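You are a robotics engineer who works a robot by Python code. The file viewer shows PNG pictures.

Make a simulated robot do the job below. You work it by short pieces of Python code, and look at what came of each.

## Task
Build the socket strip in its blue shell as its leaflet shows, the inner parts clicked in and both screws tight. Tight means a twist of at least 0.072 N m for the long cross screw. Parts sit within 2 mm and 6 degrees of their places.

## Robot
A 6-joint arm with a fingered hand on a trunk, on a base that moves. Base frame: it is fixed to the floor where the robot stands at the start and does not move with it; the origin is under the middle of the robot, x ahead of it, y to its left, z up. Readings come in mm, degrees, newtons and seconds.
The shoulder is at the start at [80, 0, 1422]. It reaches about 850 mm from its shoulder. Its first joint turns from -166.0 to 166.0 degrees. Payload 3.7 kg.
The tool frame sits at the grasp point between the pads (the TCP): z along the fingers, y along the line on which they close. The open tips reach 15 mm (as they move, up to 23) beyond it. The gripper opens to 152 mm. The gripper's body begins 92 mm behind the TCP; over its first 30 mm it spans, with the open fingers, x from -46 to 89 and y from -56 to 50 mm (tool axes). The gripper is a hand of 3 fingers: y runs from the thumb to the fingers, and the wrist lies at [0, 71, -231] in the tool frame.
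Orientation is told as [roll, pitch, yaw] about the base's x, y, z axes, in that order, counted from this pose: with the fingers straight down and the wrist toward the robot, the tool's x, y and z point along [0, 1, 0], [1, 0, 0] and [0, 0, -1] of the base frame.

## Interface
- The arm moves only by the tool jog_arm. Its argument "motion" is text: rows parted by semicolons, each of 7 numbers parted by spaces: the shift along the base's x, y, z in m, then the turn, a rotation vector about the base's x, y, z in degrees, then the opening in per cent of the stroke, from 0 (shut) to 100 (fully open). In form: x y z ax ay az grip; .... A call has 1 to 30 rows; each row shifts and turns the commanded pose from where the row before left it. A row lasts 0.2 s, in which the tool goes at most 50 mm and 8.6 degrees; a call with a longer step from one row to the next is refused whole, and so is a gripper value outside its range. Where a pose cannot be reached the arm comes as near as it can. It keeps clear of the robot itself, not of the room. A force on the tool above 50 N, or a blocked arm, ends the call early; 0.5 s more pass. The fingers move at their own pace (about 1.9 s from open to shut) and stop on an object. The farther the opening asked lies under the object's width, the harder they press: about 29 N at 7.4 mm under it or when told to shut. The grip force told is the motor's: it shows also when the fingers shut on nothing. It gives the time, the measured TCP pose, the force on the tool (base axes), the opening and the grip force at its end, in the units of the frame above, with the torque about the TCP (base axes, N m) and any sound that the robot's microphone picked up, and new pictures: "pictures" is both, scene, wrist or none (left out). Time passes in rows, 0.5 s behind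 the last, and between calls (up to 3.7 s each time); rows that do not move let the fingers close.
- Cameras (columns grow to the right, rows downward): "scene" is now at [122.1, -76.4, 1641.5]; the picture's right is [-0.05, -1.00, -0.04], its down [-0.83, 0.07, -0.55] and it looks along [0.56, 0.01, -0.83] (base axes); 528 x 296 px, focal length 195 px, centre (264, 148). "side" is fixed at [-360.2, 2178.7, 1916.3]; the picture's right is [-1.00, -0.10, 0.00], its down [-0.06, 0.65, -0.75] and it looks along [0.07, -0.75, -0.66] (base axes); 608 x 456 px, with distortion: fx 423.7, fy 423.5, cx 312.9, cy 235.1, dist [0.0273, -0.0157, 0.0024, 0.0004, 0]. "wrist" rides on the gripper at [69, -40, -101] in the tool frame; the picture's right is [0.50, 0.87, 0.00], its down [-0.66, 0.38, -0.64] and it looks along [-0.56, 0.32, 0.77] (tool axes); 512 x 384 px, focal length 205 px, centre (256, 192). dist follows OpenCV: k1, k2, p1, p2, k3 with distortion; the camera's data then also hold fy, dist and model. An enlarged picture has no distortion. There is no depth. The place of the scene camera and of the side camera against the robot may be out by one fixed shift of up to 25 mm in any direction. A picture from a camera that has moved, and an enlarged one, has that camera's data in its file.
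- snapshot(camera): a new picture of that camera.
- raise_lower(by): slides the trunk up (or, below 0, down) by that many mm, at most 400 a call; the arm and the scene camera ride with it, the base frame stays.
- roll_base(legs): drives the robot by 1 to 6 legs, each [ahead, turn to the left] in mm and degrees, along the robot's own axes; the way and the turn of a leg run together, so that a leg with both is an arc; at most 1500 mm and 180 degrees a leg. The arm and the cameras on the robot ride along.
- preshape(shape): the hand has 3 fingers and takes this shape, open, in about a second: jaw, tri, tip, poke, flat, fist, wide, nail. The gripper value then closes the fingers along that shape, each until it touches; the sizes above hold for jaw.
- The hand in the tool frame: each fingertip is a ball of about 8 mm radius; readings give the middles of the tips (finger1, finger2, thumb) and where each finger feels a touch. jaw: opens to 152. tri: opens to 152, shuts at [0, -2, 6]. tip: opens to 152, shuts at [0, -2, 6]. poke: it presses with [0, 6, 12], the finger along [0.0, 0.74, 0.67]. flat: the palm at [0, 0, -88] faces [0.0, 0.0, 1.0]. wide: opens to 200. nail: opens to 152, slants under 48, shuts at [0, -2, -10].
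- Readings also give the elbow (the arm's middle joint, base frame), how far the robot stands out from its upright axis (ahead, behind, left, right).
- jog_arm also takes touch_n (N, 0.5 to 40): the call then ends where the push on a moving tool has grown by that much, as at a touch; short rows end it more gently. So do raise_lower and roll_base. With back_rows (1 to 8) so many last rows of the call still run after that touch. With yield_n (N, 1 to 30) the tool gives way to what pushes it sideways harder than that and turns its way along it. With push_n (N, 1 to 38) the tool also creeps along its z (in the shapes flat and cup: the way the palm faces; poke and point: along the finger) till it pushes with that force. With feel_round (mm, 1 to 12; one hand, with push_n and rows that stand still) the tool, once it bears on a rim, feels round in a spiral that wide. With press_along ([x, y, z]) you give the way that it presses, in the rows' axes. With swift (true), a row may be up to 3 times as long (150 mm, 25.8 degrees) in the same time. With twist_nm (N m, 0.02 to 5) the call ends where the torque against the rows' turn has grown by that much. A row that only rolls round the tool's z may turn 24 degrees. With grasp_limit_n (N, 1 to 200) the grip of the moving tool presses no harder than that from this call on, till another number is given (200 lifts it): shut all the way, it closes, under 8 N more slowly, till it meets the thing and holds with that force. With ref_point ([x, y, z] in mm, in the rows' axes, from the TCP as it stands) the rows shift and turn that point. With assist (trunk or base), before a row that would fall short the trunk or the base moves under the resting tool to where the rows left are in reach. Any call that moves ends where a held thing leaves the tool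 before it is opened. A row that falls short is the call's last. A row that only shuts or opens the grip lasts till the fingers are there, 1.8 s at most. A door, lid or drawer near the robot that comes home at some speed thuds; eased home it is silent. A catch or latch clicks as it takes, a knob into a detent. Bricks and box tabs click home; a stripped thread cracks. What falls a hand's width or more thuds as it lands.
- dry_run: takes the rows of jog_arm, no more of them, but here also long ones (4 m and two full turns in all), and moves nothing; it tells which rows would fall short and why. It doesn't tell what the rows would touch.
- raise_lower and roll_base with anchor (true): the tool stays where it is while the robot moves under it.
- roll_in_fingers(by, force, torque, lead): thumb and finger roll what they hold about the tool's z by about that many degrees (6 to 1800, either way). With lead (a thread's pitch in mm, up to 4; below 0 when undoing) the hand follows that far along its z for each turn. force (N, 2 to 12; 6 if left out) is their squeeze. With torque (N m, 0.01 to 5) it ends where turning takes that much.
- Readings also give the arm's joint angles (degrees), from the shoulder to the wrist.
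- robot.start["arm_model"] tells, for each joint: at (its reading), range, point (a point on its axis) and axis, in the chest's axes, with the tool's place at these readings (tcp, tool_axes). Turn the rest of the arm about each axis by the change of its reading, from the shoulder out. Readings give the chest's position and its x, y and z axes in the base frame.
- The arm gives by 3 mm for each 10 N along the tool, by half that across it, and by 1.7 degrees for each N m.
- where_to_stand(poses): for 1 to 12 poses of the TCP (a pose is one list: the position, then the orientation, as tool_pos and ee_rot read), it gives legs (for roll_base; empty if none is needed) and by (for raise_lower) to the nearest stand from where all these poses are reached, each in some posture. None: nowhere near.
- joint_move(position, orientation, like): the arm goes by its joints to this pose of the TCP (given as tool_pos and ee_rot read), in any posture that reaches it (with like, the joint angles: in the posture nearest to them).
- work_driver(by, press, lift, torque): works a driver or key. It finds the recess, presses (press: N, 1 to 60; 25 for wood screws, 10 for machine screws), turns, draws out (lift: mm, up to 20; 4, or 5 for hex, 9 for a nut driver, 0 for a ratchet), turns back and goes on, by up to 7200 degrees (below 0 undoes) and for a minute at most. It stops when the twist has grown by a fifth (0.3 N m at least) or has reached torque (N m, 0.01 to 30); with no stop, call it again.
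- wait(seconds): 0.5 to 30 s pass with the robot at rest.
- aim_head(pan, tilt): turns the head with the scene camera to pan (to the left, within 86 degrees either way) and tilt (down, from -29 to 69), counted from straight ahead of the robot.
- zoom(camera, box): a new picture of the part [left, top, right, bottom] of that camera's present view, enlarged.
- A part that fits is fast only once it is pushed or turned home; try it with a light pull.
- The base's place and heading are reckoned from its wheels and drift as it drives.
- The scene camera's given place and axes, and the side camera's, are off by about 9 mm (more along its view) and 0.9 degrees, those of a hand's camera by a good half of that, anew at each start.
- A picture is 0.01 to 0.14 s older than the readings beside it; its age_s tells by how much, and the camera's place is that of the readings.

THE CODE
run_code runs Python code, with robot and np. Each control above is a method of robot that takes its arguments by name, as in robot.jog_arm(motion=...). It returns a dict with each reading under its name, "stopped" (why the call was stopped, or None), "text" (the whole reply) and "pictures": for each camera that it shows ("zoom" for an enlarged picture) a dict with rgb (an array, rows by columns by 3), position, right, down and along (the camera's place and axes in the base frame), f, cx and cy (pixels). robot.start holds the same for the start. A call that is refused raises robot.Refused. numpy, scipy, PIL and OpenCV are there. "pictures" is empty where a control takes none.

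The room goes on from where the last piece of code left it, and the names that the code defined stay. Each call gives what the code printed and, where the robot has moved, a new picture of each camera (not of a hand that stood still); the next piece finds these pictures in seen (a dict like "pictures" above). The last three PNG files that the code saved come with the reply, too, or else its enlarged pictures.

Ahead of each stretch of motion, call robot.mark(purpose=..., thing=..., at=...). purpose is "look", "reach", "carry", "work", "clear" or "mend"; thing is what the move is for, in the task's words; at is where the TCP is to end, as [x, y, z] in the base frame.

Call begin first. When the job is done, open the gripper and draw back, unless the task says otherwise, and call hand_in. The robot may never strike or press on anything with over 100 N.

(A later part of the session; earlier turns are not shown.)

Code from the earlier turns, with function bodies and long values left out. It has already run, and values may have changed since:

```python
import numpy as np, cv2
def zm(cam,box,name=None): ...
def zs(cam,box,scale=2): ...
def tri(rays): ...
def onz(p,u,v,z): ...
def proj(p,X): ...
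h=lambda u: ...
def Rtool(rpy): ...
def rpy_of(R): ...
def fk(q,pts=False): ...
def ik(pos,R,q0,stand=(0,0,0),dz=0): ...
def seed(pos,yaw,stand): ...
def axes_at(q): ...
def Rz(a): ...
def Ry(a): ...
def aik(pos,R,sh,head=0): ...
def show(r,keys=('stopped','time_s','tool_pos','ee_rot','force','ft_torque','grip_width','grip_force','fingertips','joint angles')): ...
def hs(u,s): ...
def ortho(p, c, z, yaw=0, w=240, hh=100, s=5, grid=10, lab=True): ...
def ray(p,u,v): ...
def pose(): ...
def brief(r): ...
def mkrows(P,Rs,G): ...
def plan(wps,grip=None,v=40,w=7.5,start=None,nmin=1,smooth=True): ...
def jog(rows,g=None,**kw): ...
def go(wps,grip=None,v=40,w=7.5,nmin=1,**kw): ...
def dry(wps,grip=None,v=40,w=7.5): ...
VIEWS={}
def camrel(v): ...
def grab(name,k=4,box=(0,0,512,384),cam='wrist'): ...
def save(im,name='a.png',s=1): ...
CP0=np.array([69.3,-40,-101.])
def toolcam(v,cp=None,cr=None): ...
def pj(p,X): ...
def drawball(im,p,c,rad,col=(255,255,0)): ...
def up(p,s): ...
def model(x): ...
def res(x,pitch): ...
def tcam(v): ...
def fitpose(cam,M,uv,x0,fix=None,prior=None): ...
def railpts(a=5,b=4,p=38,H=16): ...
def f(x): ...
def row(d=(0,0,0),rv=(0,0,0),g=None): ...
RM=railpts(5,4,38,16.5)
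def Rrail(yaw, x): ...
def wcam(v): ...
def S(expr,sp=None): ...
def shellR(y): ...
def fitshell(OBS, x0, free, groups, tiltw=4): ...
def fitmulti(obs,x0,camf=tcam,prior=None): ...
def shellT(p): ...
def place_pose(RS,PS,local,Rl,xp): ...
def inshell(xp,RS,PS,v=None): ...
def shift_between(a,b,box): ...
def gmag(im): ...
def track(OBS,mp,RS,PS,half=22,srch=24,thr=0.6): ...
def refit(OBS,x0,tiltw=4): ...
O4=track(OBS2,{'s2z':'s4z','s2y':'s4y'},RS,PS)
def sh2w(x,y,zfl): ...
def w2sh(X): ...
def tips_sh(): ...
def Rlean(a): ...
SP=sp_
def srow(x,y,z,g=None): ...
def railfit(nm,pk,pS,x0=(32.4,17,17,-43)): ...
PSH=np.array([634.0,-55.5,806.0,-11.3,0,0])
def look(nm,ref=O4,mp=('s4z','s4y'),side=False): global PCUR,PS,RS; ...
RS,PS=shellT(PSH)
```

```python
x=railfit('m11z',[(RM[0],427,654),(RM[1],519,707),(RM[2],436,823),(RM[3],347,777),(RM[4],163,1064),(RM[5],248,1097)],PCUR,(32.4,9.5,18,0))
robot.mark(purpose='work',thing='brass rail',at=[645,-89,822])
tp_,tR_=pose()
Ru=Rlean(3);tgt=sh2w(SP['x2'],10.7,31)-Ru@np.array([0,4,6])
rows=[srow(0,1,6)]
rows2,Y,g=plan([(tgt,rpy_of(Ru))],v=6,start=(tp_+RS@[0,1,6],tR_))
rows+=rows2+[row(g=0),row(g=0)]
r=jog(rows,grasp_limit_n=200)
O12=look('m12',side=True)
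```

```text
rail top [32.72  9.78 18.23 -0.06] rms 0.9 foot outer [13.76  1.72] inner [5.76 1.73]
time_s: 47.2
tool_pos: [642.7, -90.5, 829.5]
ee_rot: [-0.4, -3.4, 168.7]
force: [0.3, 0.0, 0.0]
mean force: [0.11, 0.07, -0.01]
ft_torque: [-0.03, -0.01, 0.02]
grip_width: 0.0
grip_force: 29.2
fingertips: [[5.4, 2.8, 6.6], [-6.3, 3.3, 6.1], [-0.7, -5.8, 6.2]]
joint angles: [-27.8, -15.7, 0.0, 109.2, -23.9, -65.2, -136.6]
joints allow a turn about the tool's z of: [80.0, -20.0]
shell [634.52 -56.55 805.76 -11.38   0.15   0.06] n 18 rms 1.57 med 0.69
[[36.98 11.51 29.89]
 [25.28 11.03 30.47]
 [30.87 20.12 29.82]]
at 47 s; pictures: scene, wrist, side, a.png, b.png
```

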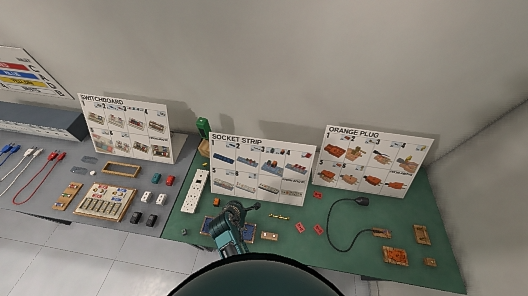

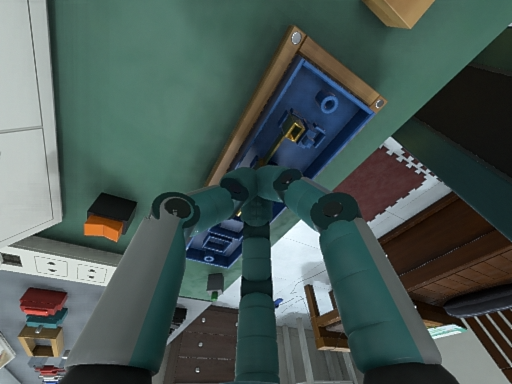

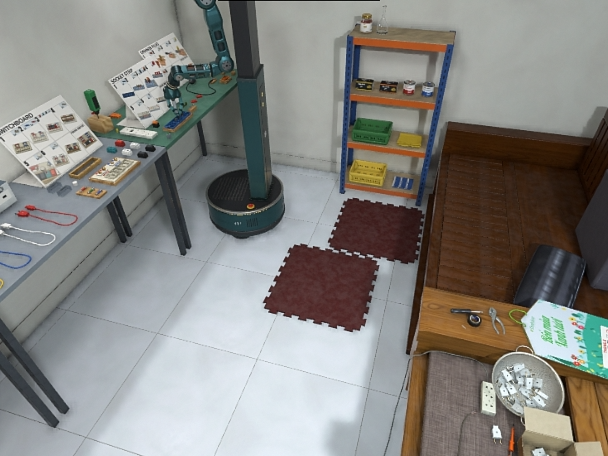

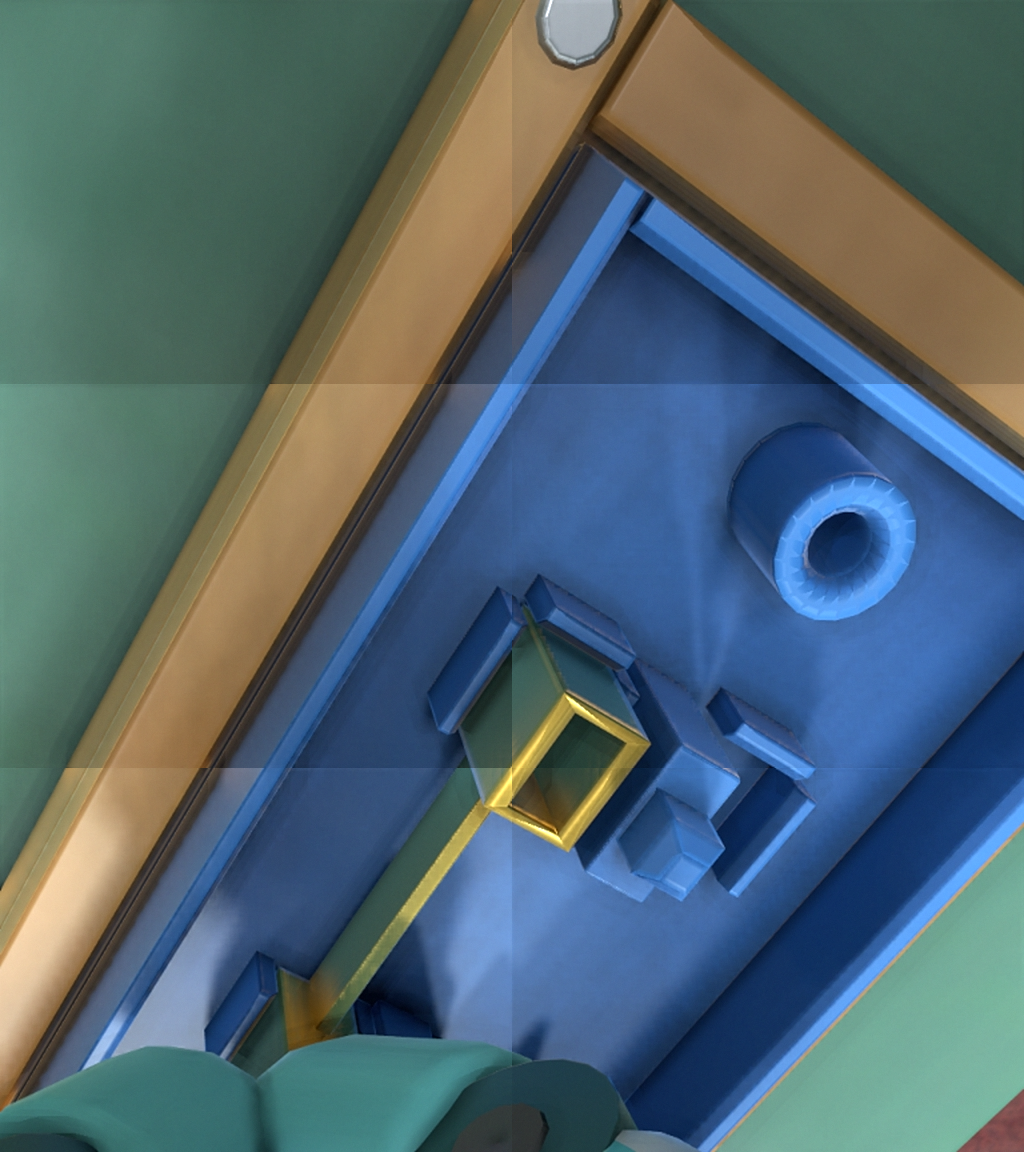

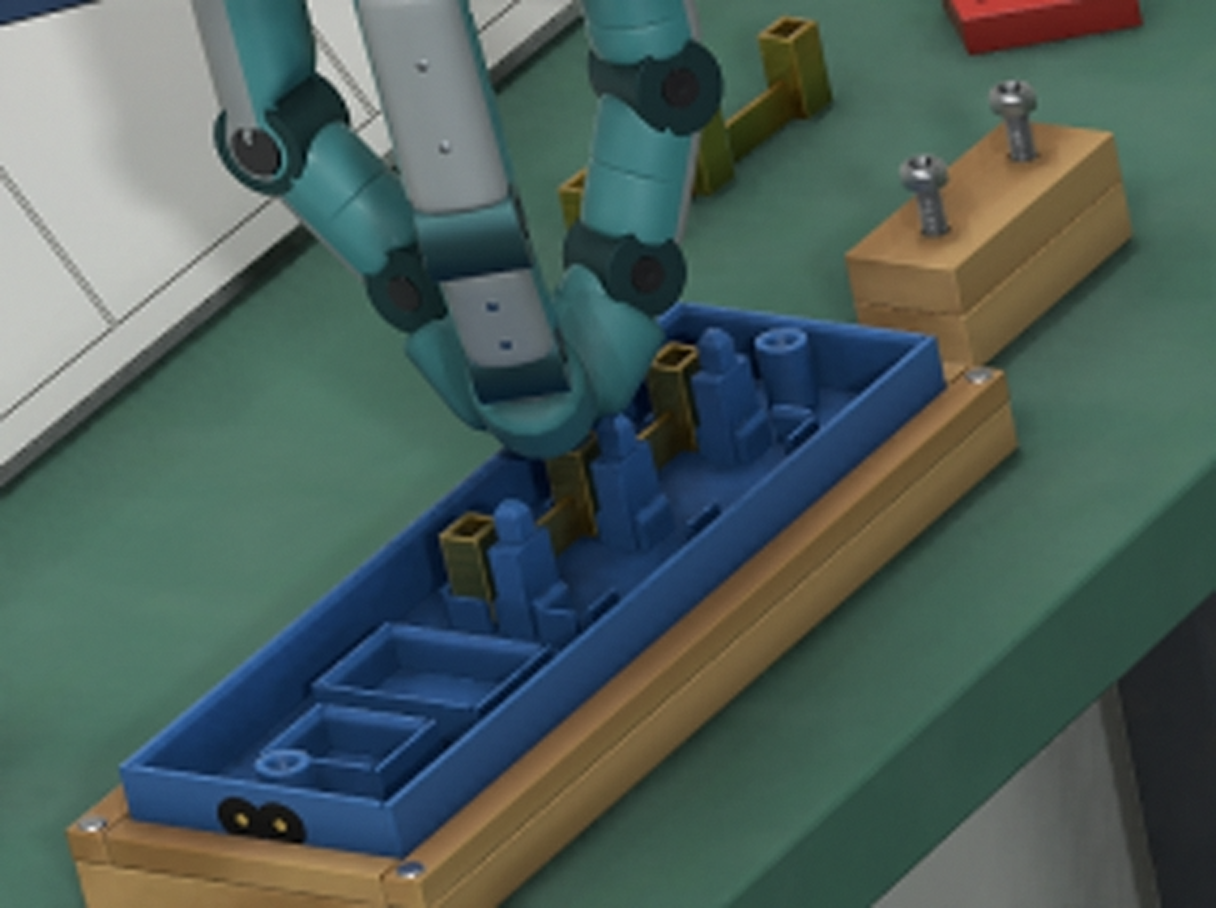

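```python
r=jog([srow(1.2,-0.5,-2)]+[srow(0,0,-1.2)]*10,touch_n=12)
O13=look('m13')
```

```text
time_s: 49.5
tool_pos: [641.9, -91.8, 826.3]
ee_rot: [-0.4, -3.4, 168.7]
force: [0.8, 0.9, 1.7]
ft_torque: [0.01, -0.01, -0.01]
grip_width: 0.0
grip_force: 28.9
fingertips: [[4.1, 2.3, 6.0], [-6.3, 3.3, 6.1], [-0.7, -5.8, 6.2]]
joint angles: [-27.3, -15.8, 0.0, 108.3, -23.9, -64.2, -136.6]
joints allow a turn about the tool's z of: [80.0, -20.0]
heard: snap
stopped in row 9: the force on the tool changed by as much as was asked; the commanded pose now lies on the row's line, as far along as the tool got
shell [634.21 -56.15 807.21 -11.3    0.11   0.04] n 17 rms 1.85 med 0.94
[[37.48 11.86 25.8 ]
 [27.08 10.86 25.81]
 [32.68 19.93 25.15]]
at 49 s; pictures: scene, wrist, side, a.png
```

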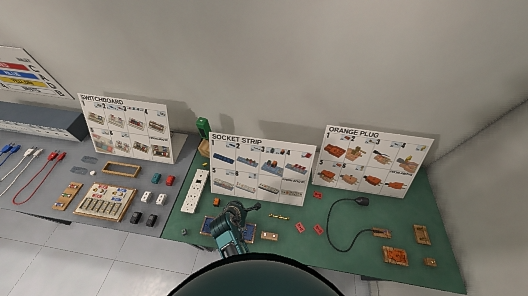

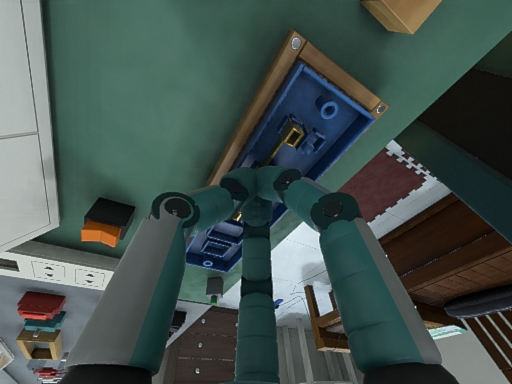

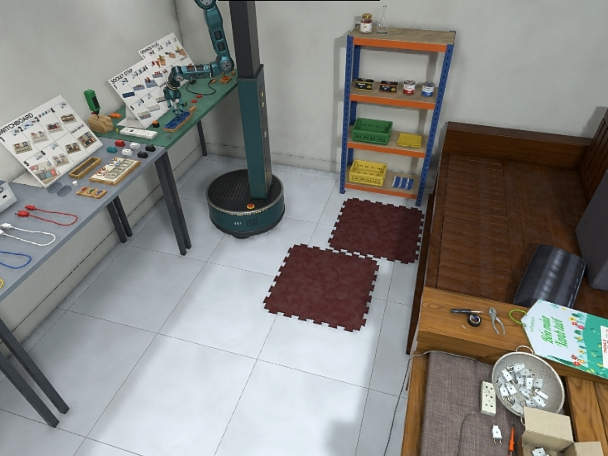

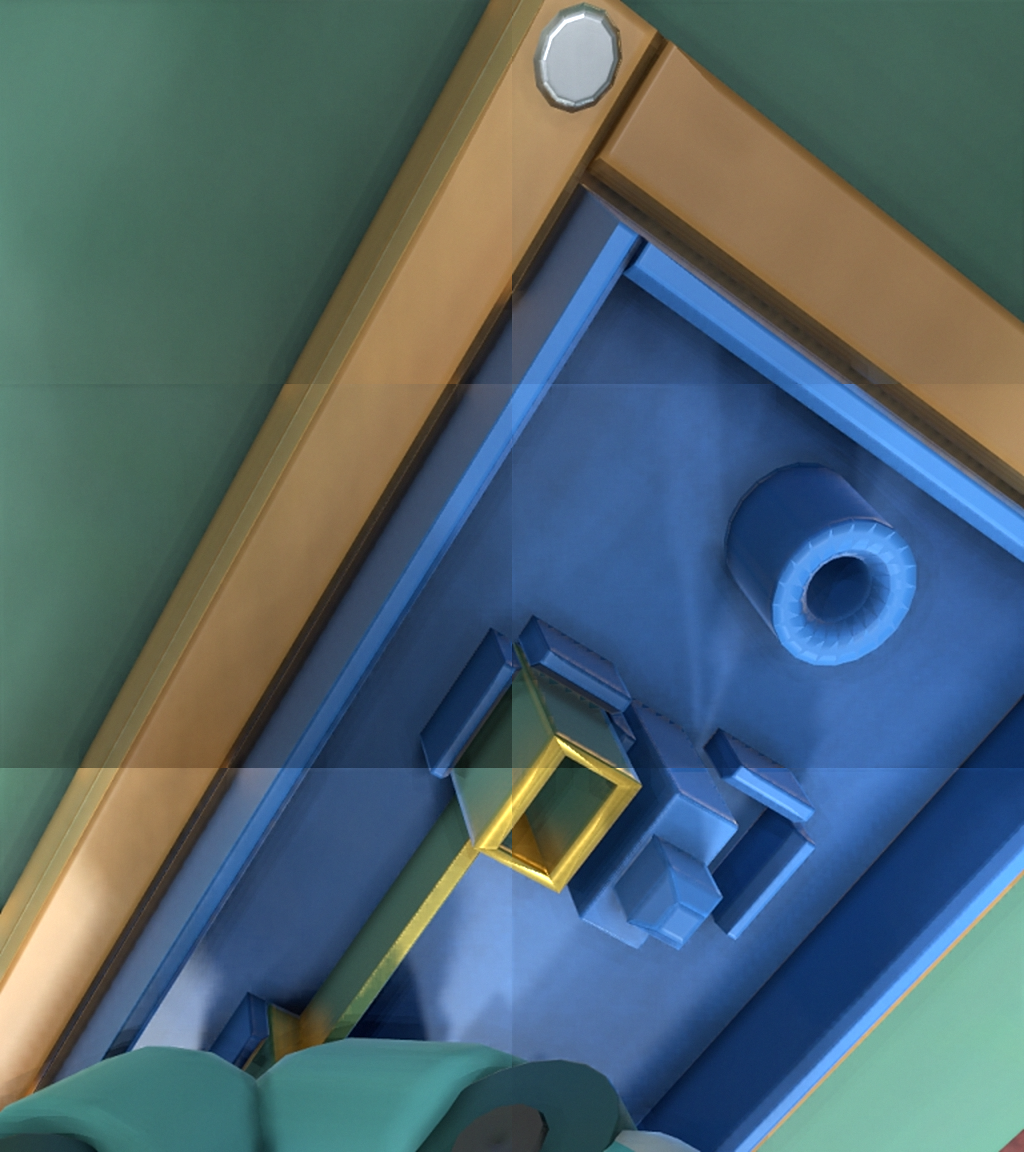

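```python
x=railfit('m13z',[(RM[0],556,733),(RM[1],642,784),(RM[2],559,893),(RM[3],473,850)],PCUR,(32.4,9.5,16,0))
PSH=np.array([634.8,-55.9,806.3,-11.38,0,0]);RS,PS=shellT(PSH)
SH=(405,-174,1421.5)
for p,y in (([677,-272,835],107),([677,-272,805],107),([622,-86,855],108.6),([622,-86,825],108.6)): print(aik(p,Rtool([0,0,y]),SH))
robot.mark(purpose='reach',thing='second brass rail',at=[677,-272,804])
tp_,tR_=pose()
rows=[row((0,0,6)),row((0,0,14),g=18)]
rows2,Y,g=plan([([655,-150,856],150),([677.5,-272,840],107)],grip=18,v=30,start=(tp_+[0,0,20],tR_))
rows+=rows2+[row(g=18)]
print(robot.dry_run(motion='; '.join(rows))['text'])
r=jog(rows)
```

```text
rail top [32.99 10.27 18.15  2.73] rms 0.9 foot outer [15.05  1.86] inner [7.06 1.48]
(array([   6.89,   -7.64,    0.  ,  102.46,  -36.81,  -78.76, -111.73]), np.float64(36.239082067511134))
(array([   6.89,   -7.11,    0.  ,   95.4 ,  -37.79,  -73.56, -107.65]), np.float64(41.438029143879746))
(array([ -38.57,   -8.43,    0.  ,  107.55,  -39.94, -109.77,  -80.43]), np.float64(5.228956355814887))
(array([ -38.57,   -8.27,    0.  ,  100.89,  -38.65, -104.73,  -76.11]), np.float64(10.268415190657535))
every row is in reach
fingertips at the last pose, as now bent (base frame): [[671.0, -270.0, 833.0], [682.0, -267.0, 833.0], [679.0, -277.0, 833.0]]
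time_s: 52.5
tool_pos: [676.9, -271.8, 839.6]
ee_rot: [0.1, 0.1, 106.9]
force: [0.0, -0.8, 0.0]
ft_torque: [-0.01, 0.02, 0.01]
grip_width: 27.2
grip_force: 0.0
fingertips: [[19.7, 10.9, 5.8], [-18.9, 10.5, 6.2], [-0.6, -22.1, 5.3]]
joint angles: [6.1, -7.5, 0.0, 103.0, -37.0, -79.6, -111.9]
joints allow a turn about the tool's z of: [60.0, -40.0]
at 52 s; pictures: scene, wrist, side
```

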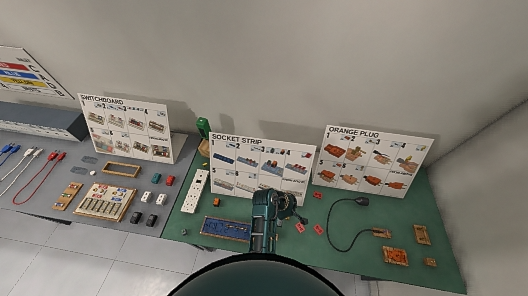

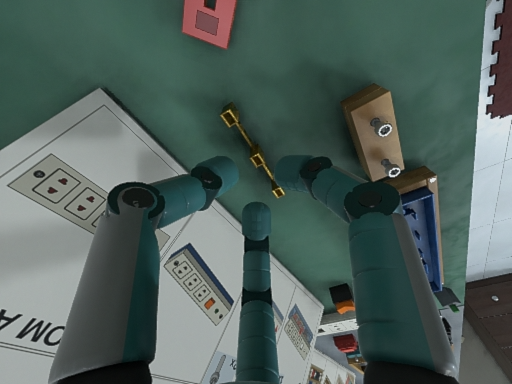

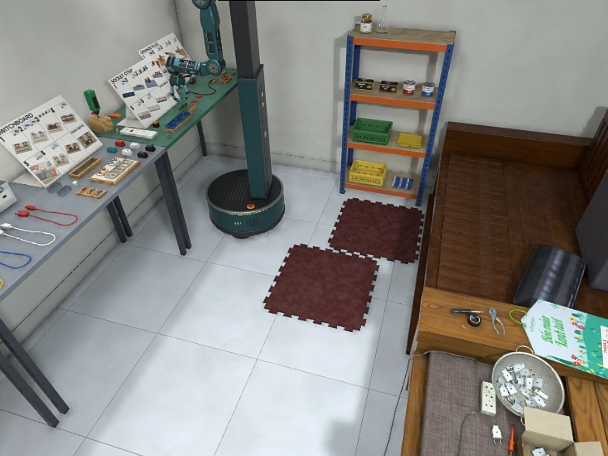

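```python
v=grab('r1',8,(192,80,320,224));save(v['rgb'])
v=grab('scr1',8,(336,96,464,192));save(v['rgb'],'b.png')
v=grab('sh1a',8,(176,0,240,96))
```

```text
at 52 s; pictures: a.png, b.png
```

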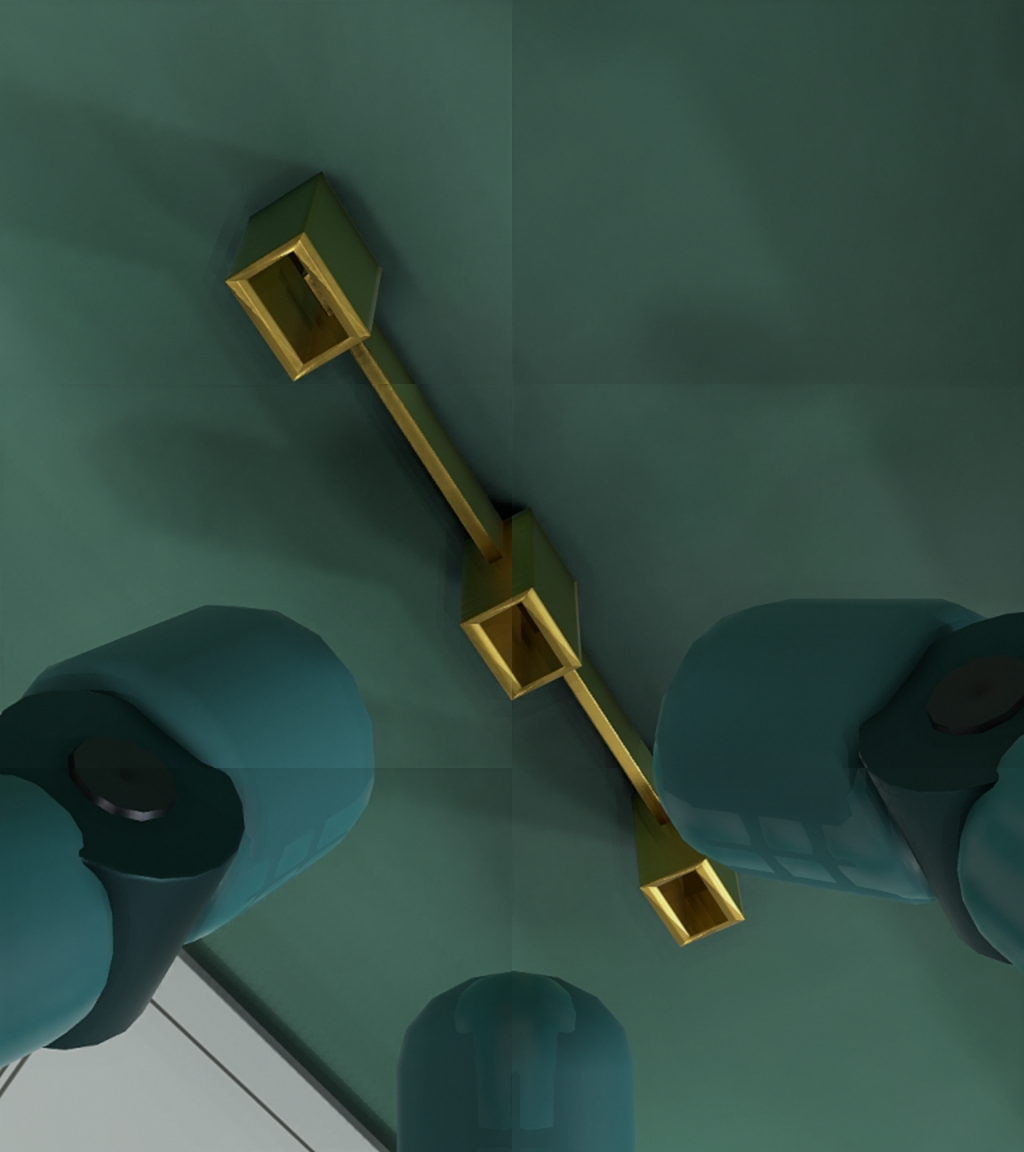

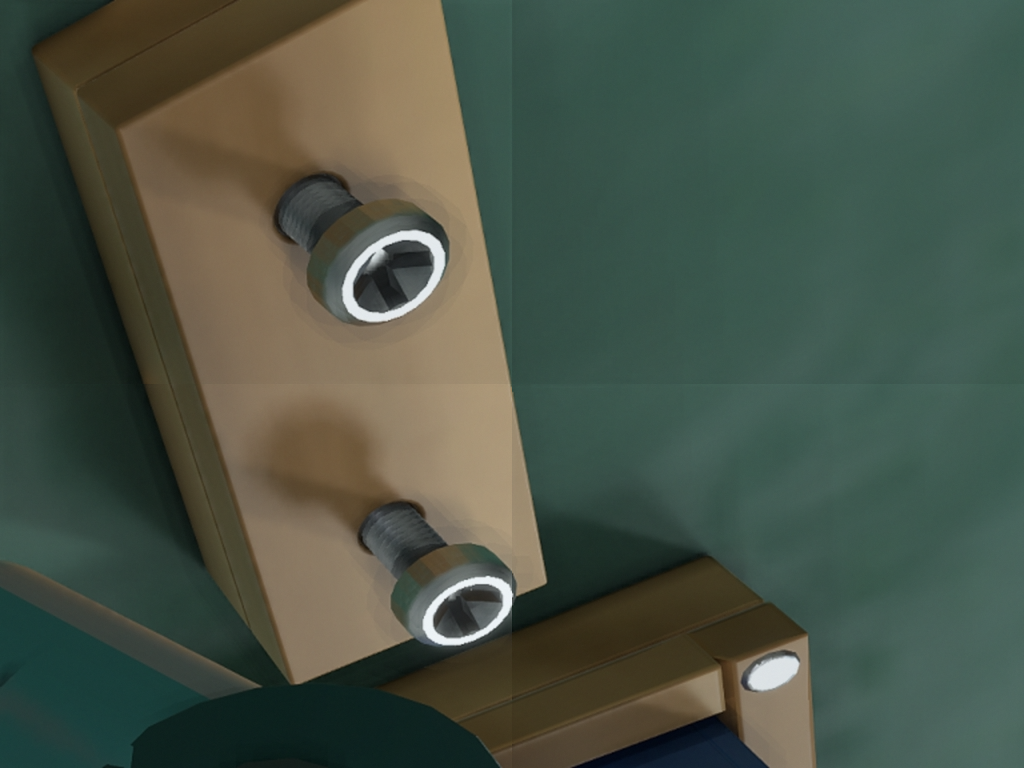

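```python
uv=[(226,281),(304,233),(371,337),(296,382),(460,625),(532,588),(583,665),(513,700),(640,887),(707,858),(745,920),(683,948)]
obs=[('r1',RM[i],*uv[i]) for i in range(12)]+[('r1',[43,-4,16.5],251,216),('r1',[43,4,16.5],322,172),('r1',[33,4,16.5],382,269),('r1',[5,4,16.5],528,508)]
x1,e=fitmulti(obs,[0,0,40,0,0,-60]);print(x1,np.sqrt((e**2).mean()),e.T.round(0))
tp_,tR_=pose();Xc=tp_+tR_@x1[:3];print(Xc)
u_=np.array([0.866,0.5,0]);w_=np.array([-0.5,0.866,0])
want=-0.3*u_+1.2*w_+[0,0,5.5]
Rn=tR_@Rz(x1[5]+60);en=rpy_of(Rn);en[:2]=0;Rn=Rtool(en)
tgt=Xc-Rn@want;print(tgt,en)
r=go([(tgt+[0,0,14],en),(tgt+[0,0,1],en)],v=10,touch_n=3)
v=grab('r2',8,(192,96,320,240));save(v['rgb'])
```

```text
[ -0.32   1.44  40.95   0.08  -0.33 -60.03] 0.9681548602796859 [[-0.  1.  0. -2.  1.  1. -0. -1.  0. -1.  1. -2. -1.  0.  1.  3.]
 [ 0. -1. -1. -0. -0. -0.  1.  0.  0.  1. -1. -2.  2. -0.  0.  0.]]
[ 676.74 -270.42  798.64]
[ 676.18 -271.52  804.14] [  0.     0.   106.93]
time_s: 54.3
tool_pos: [676.4, -271.1, 804.6]
ee_rot: [0.1, 0.1, 106.9]
force: [0.7, 0.6, -0.3]
ft_torque: [0.0, 0.01, 0.01]
grip_width: 27.2
grip_force: 0.1
fingertips: [[19.7, 10.9, 5.8], [-18.9, 10.5, 6.2], [-0.6, -22.1, 5.3]]
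joint angles: [6.0, -6.9, 0.0, 95.0, -38.1, -73.8, -107.1]
joints allow a turn about the tool's z of: [70.0, -40.0]
at 54 s; pictures: scene, wrist, side, a.png
```

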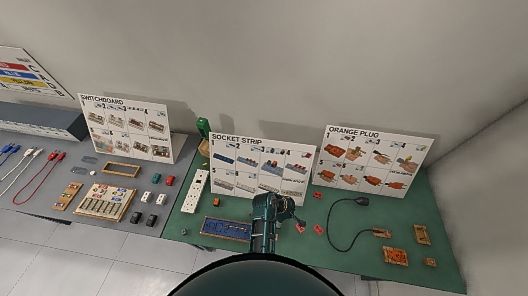

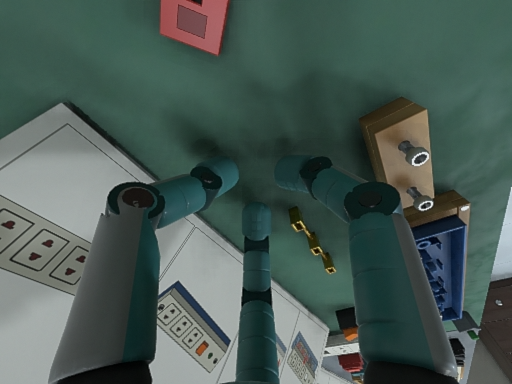

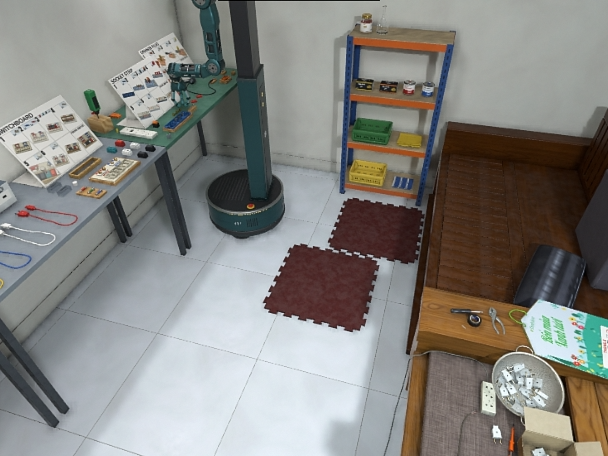

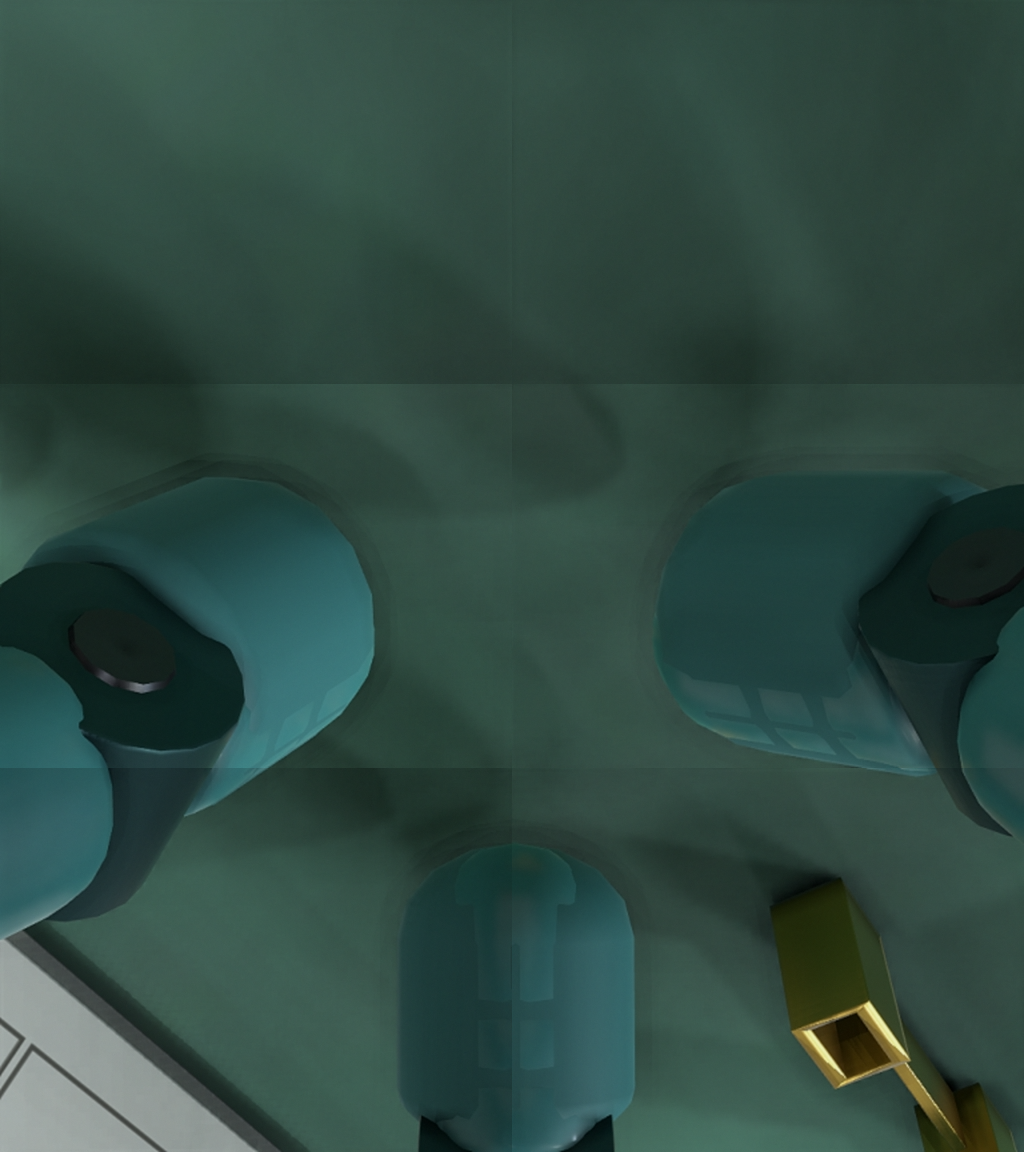

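```python
v=grab('r3',8,(256,192,384,288));save(v['rgb'])
save(up(zm('side',[160,92,204,125]),2)['rgb'],'b.png')
save(up(zm('scene',[190,185,330,264]),2)['rgb'],'c.png')
```

```text
at 54 s; pictures: a.png, b.png, c.png
```

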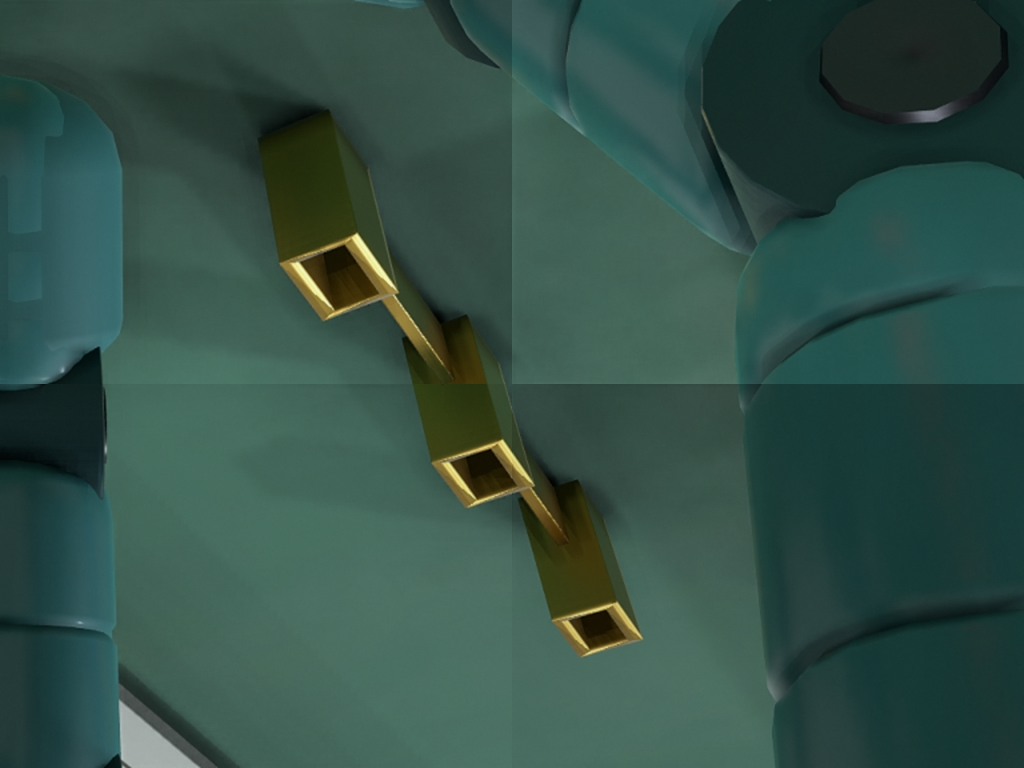

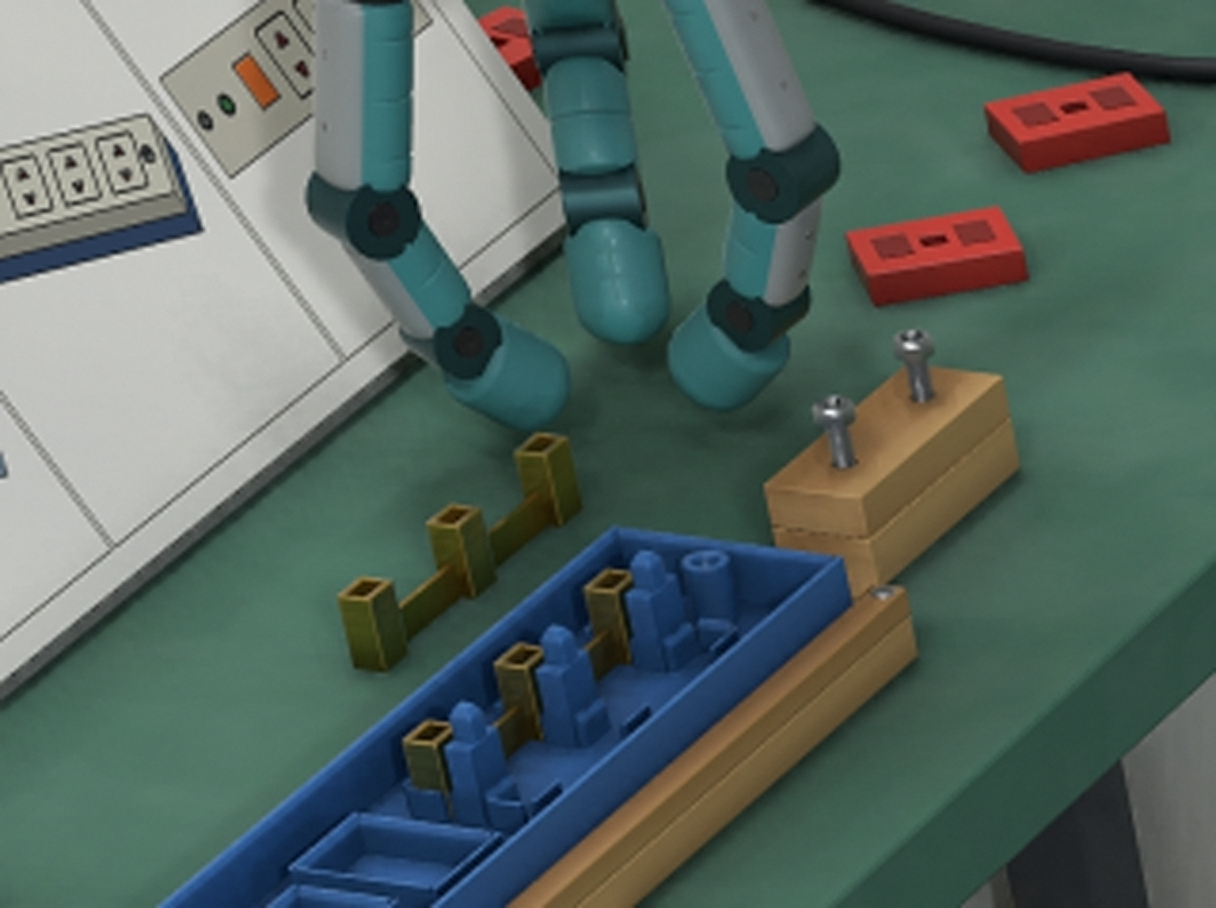

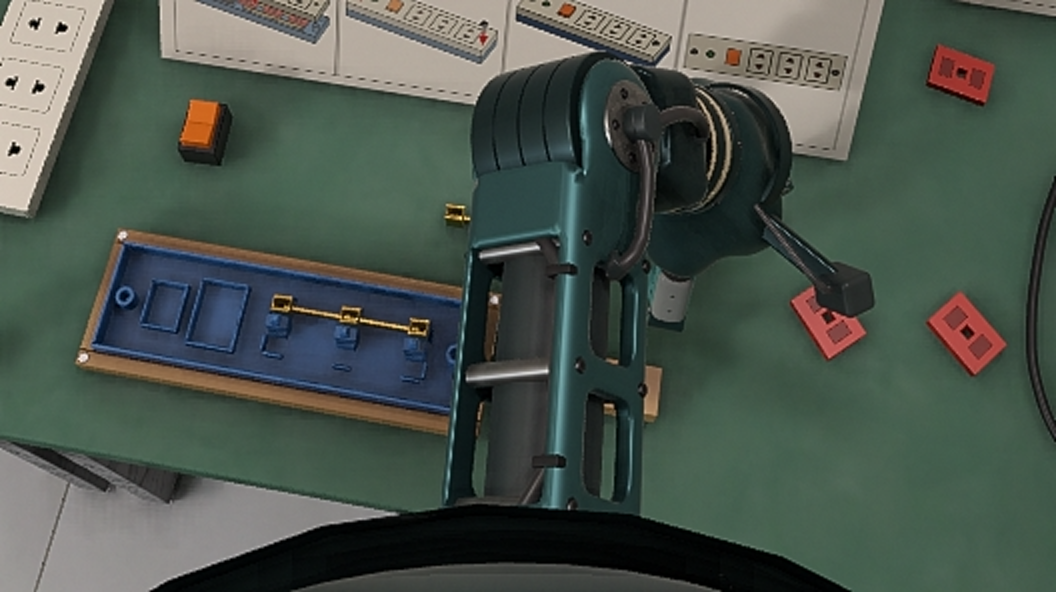

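```python
uv=[(280,263),(358,233),(398,293),(325,321),(432,462),(502,439),(534,487),(468,508),(553,621),(617,601),(643,639),(583,657)]
obs=[('r3',RM[i],*uv[i]) for i in range(12)]+[('r3',[43,-4,16.5],259,139),('r3',[43,4,16.5],329,110),('r3',[5,-4,16.5],403,339),('r3',[5,4,16.5],467,315),('r3',[-33,4,16.5],577,481)]
x1,e=fitmulti(obs,[-35,65,6,0,0,-60],prior=np.array([0,0,2,3,3,0]));print(x1,np.sqrt((e**2).mean()),e.T.round(0))
tp_,tR_=pose();Xc=tp_+tR_@x1[:3];print(Xc)
Rn=tR_@Rz(x1[5]+60);en=rpy_of(Rn);en[:2]=0;Rn=Rtool(en)
tgt=Xc-Rn@want;print(tgt,en)
robot.mark(purpose='reach',thing='second brass rail',at=[float(a) for a in tgt])
r=go([(tp_+[0,0,24],rpy_of(tR_)),(tgt+[0,0,26],en),(tgt+[0,0,17],en)],v=18,touch_n=None) if False else go([(tp_+[0,0,24],rpy_of(tR_)),(tgt+[0,0,26],en),(tgt+[0,0,17],en)],v=18)
v=grab('r4',8,(192,88,320,232));save(v['rgb'])
```

```text
[-34.74  80.73   5.72   0.2   -0.31 -61.62] 1.063607278041862 [[-0. -0.  2. -1. -0.  1.  2. -2. -1.  0.  0. -3. -1.  1. -0.  1.  2.]
 [-0. -0. -1. -1.  1.  0. -1. -0. -1.  1. -0. -1.  1.  0.  1.  1.  0.]]
[ 686.16 -183.77  798.68]
[ 685.63 -184.88  804.18] [  0.     0.   108.52]
time_s: 56.4
tool_pos: [685.4, -186.1, 820.4]
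ee_rot: [-0.2, 0.0, 108.7]
force: [0.5, -0.8, -0.4]
ft_torque: [-0.01, 0.0, 0.0]
grip_width: 27.2
grip_force: 0.1
fingertips: [[19.7, 10.9, 5.8], [-18.9, 10.5, 6.2], [-0.6, -22.1, 5.3]]
joint angles: [-12.7, -5.6, 0.0, 97.4, -39.8, -87.1, -96.0]
joints allow a turn about the tool's z of: [50.0, -60.0]
at 56 s; pictures: scene, wrist, side, a.png
```

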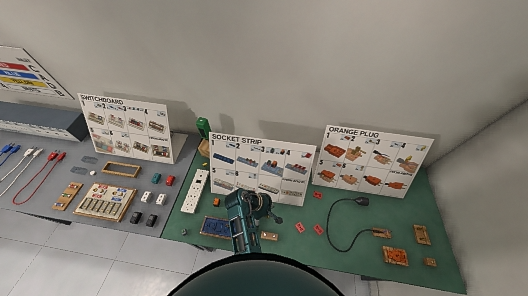

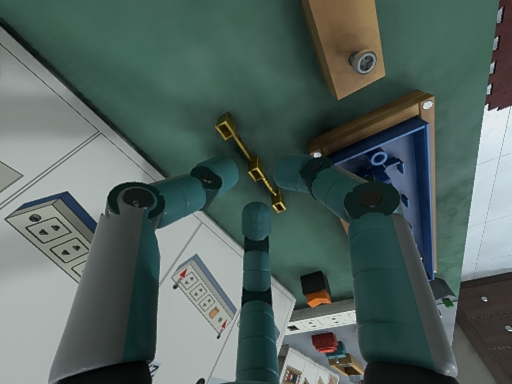

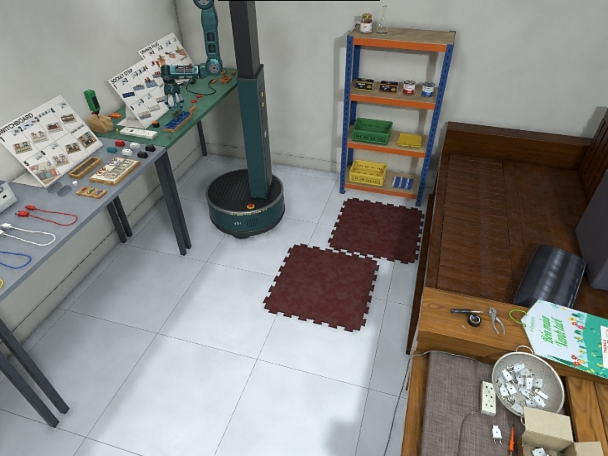

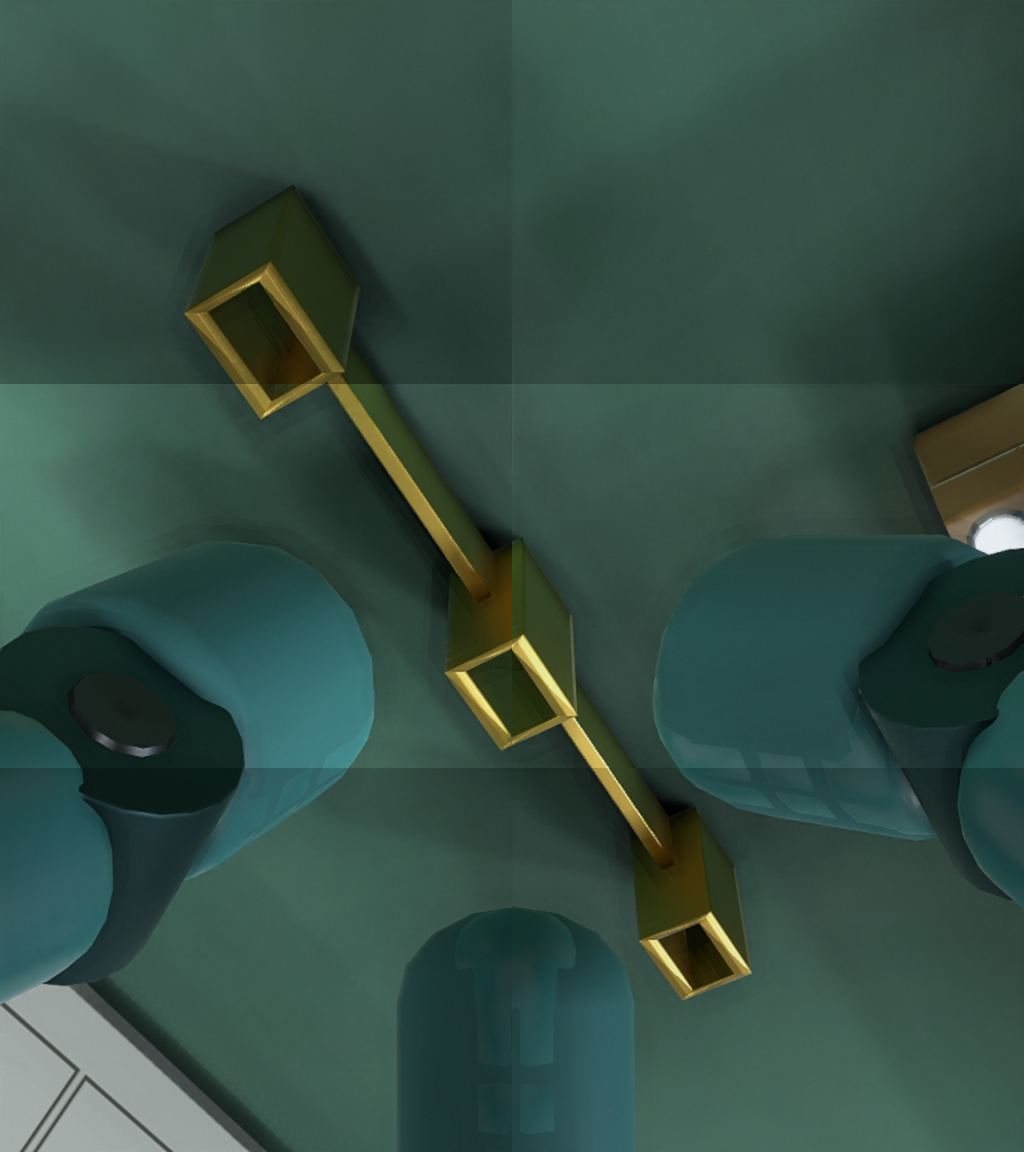

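```python
uv=[(185,314),(270,262),(345,376),(262,420),(445,672),(524,634),(578,717),(503,751),(639,939),(710,911),(752,972),(684,1000)]
obs=[('r4',RM[i],*uv[i]) for i in range(12)]+[('r4',[43,-4,16.5],215,234),('r4',[43,4,16.5],294,185),('r4',[33,4,16.5],359,288),('r4',[5,4,16.5],520,539)]
x1,e=fitmulti(obs,[0,0,22,0,0,-60]);print(x1,np.sqrt((e**2).mean()))
tp_,tR_=pose();d=tR_@(x1[:3]-want);print(d)
r=jog([row(d*0.3),row(d*0.35),row(d*0.25),row(d*0.1),row()],touch_n=3)
v=grab('r5',8,(192,96,320,240));save(v['rgb'])
```

```text
[ -1.72   1.12  23.47   0.12   0.18 -59.85] 1.0390477311632322
[  0.8    0.51 -17.97]
time_s: 57.6
tool_pos: [686.2, -184.0, 802.9]
ee_rot: [-0.3, 0.0, 108.7]
force: [-0.5, -0.6, 0.3]
ft_torque: [-0.02, -0.02, 0.02]
grip_width: 27.2
grip_force: 0.1
fingertips: [[19.7, 10.9, 5.8], [-18.9, 10.5, 6.2], [-0.6, -22.1, 5.3]]
joint angles: [-12.9, -5.1, 0.0, 93.0, -39.9, -84.2, -93.3]
joints allow a turn about the tool's z of: [60.0, -60.0]
at 58 s; pictures: scene, wrist, side, a.png
```

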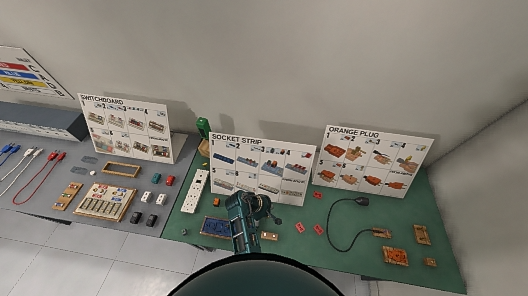

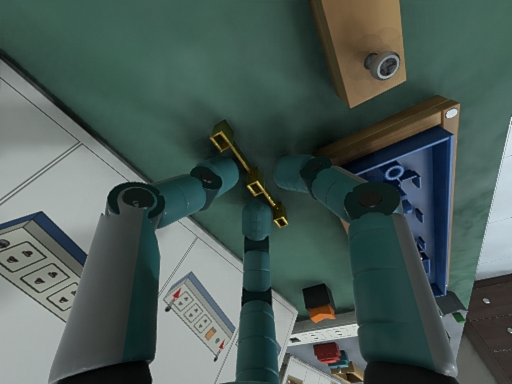

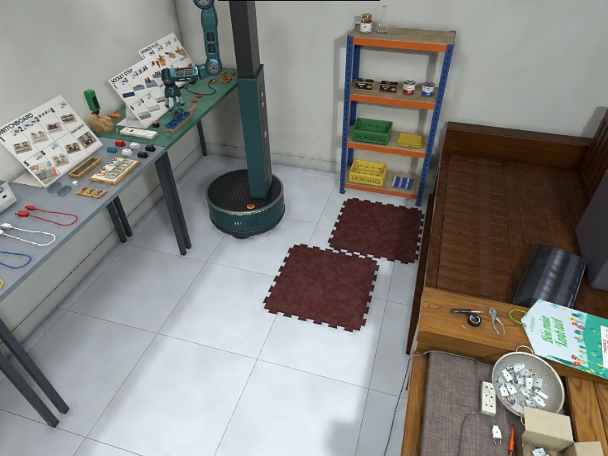

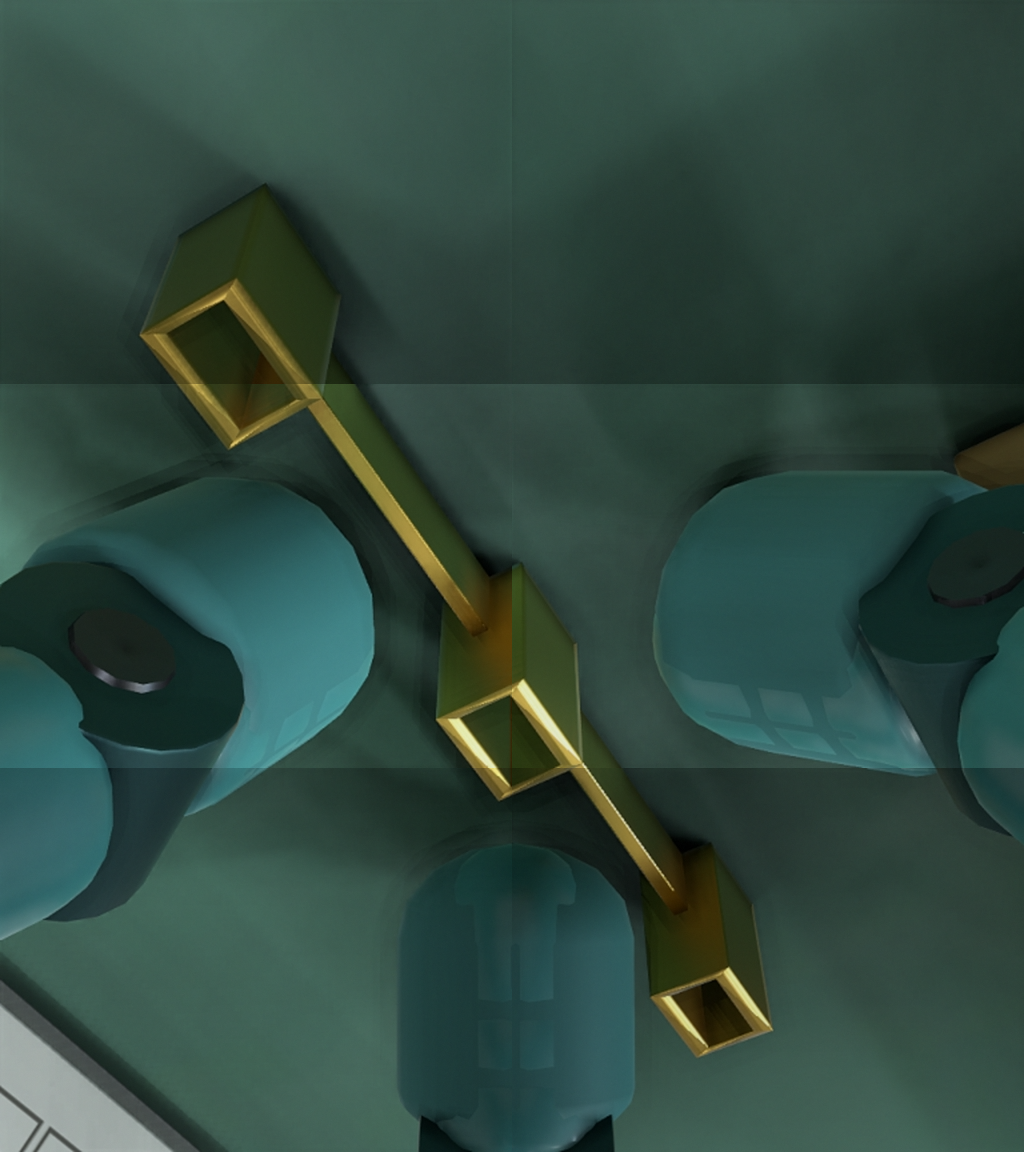

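```python
uv=[(140,335),(236,278),(322,399),(231,449),(436,720),(524,678),(583,764),(501,801),(651,996),(727,966),(773,1028),(700,1058)]
obs=[('r5',RM[i],*uv[i]) for i in range(12)]+[('r5',[43,-4,16.5],179,236),('r5',[43,4,16.5],266,184),('r5',[33,4,16.5],340,296),('r5',[5,4,16.5],520,563)]
x1,e=fitmulti(obs,[0,0,6,0,0,-60]);print(x1,np.sqrt((e**2).mean()),x1[:3]@u_,x1[:3]@w_)
tp_,tR_=pose();d=tR_@(x1[:3]-want);print(d)
rows=([row(d)] if np.linalg.norm(d)>0.7 else [])+[row(g=0),row(g=0)]
assert np.linalg.norm(d)<3
r=jog(rows,grasp_limit_n=6)
v=grab('r6',8,(192,96,320,240));save(v['rgb'])
```

```text
[ -0.54   0.31   5.95   0.15   0.04 -59.9 ] 1.1008067503915 -0.31501438877303123 0.5370655231607097
[-0.11 -0.65 -0.45]
time_s: 59.3
tool_pos: [687.5, -185.4, 803.3]
ee_rot: [-0.3, 0.0, 108.7]
force: [0.5, -0.7, 1.3]
mean force: [0.42, -0.57, 1.15]
ft_torque: [0.02, -0.03, 0.02]
grip_width: 4.2
grip_force: 4.1
fingertips: [[10.2, 6.4, 6.3], [-10.7, 5.9, 6.2], [-0.4, -11.1, 7.0]]
touch: [[3.9, 3.2, 5.6], [-5.1, 2.9, 7.2], [0.0, -4.4, 6.8]]
joint angles: [-12.7, -5.1, 0.0, 92.9, -40.0, -84.0, -93.4]
joints allow a turn about the tool's z of: [60.0, -60.0]
at 59 s; pictures: scene, wrist, side, a.png
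```

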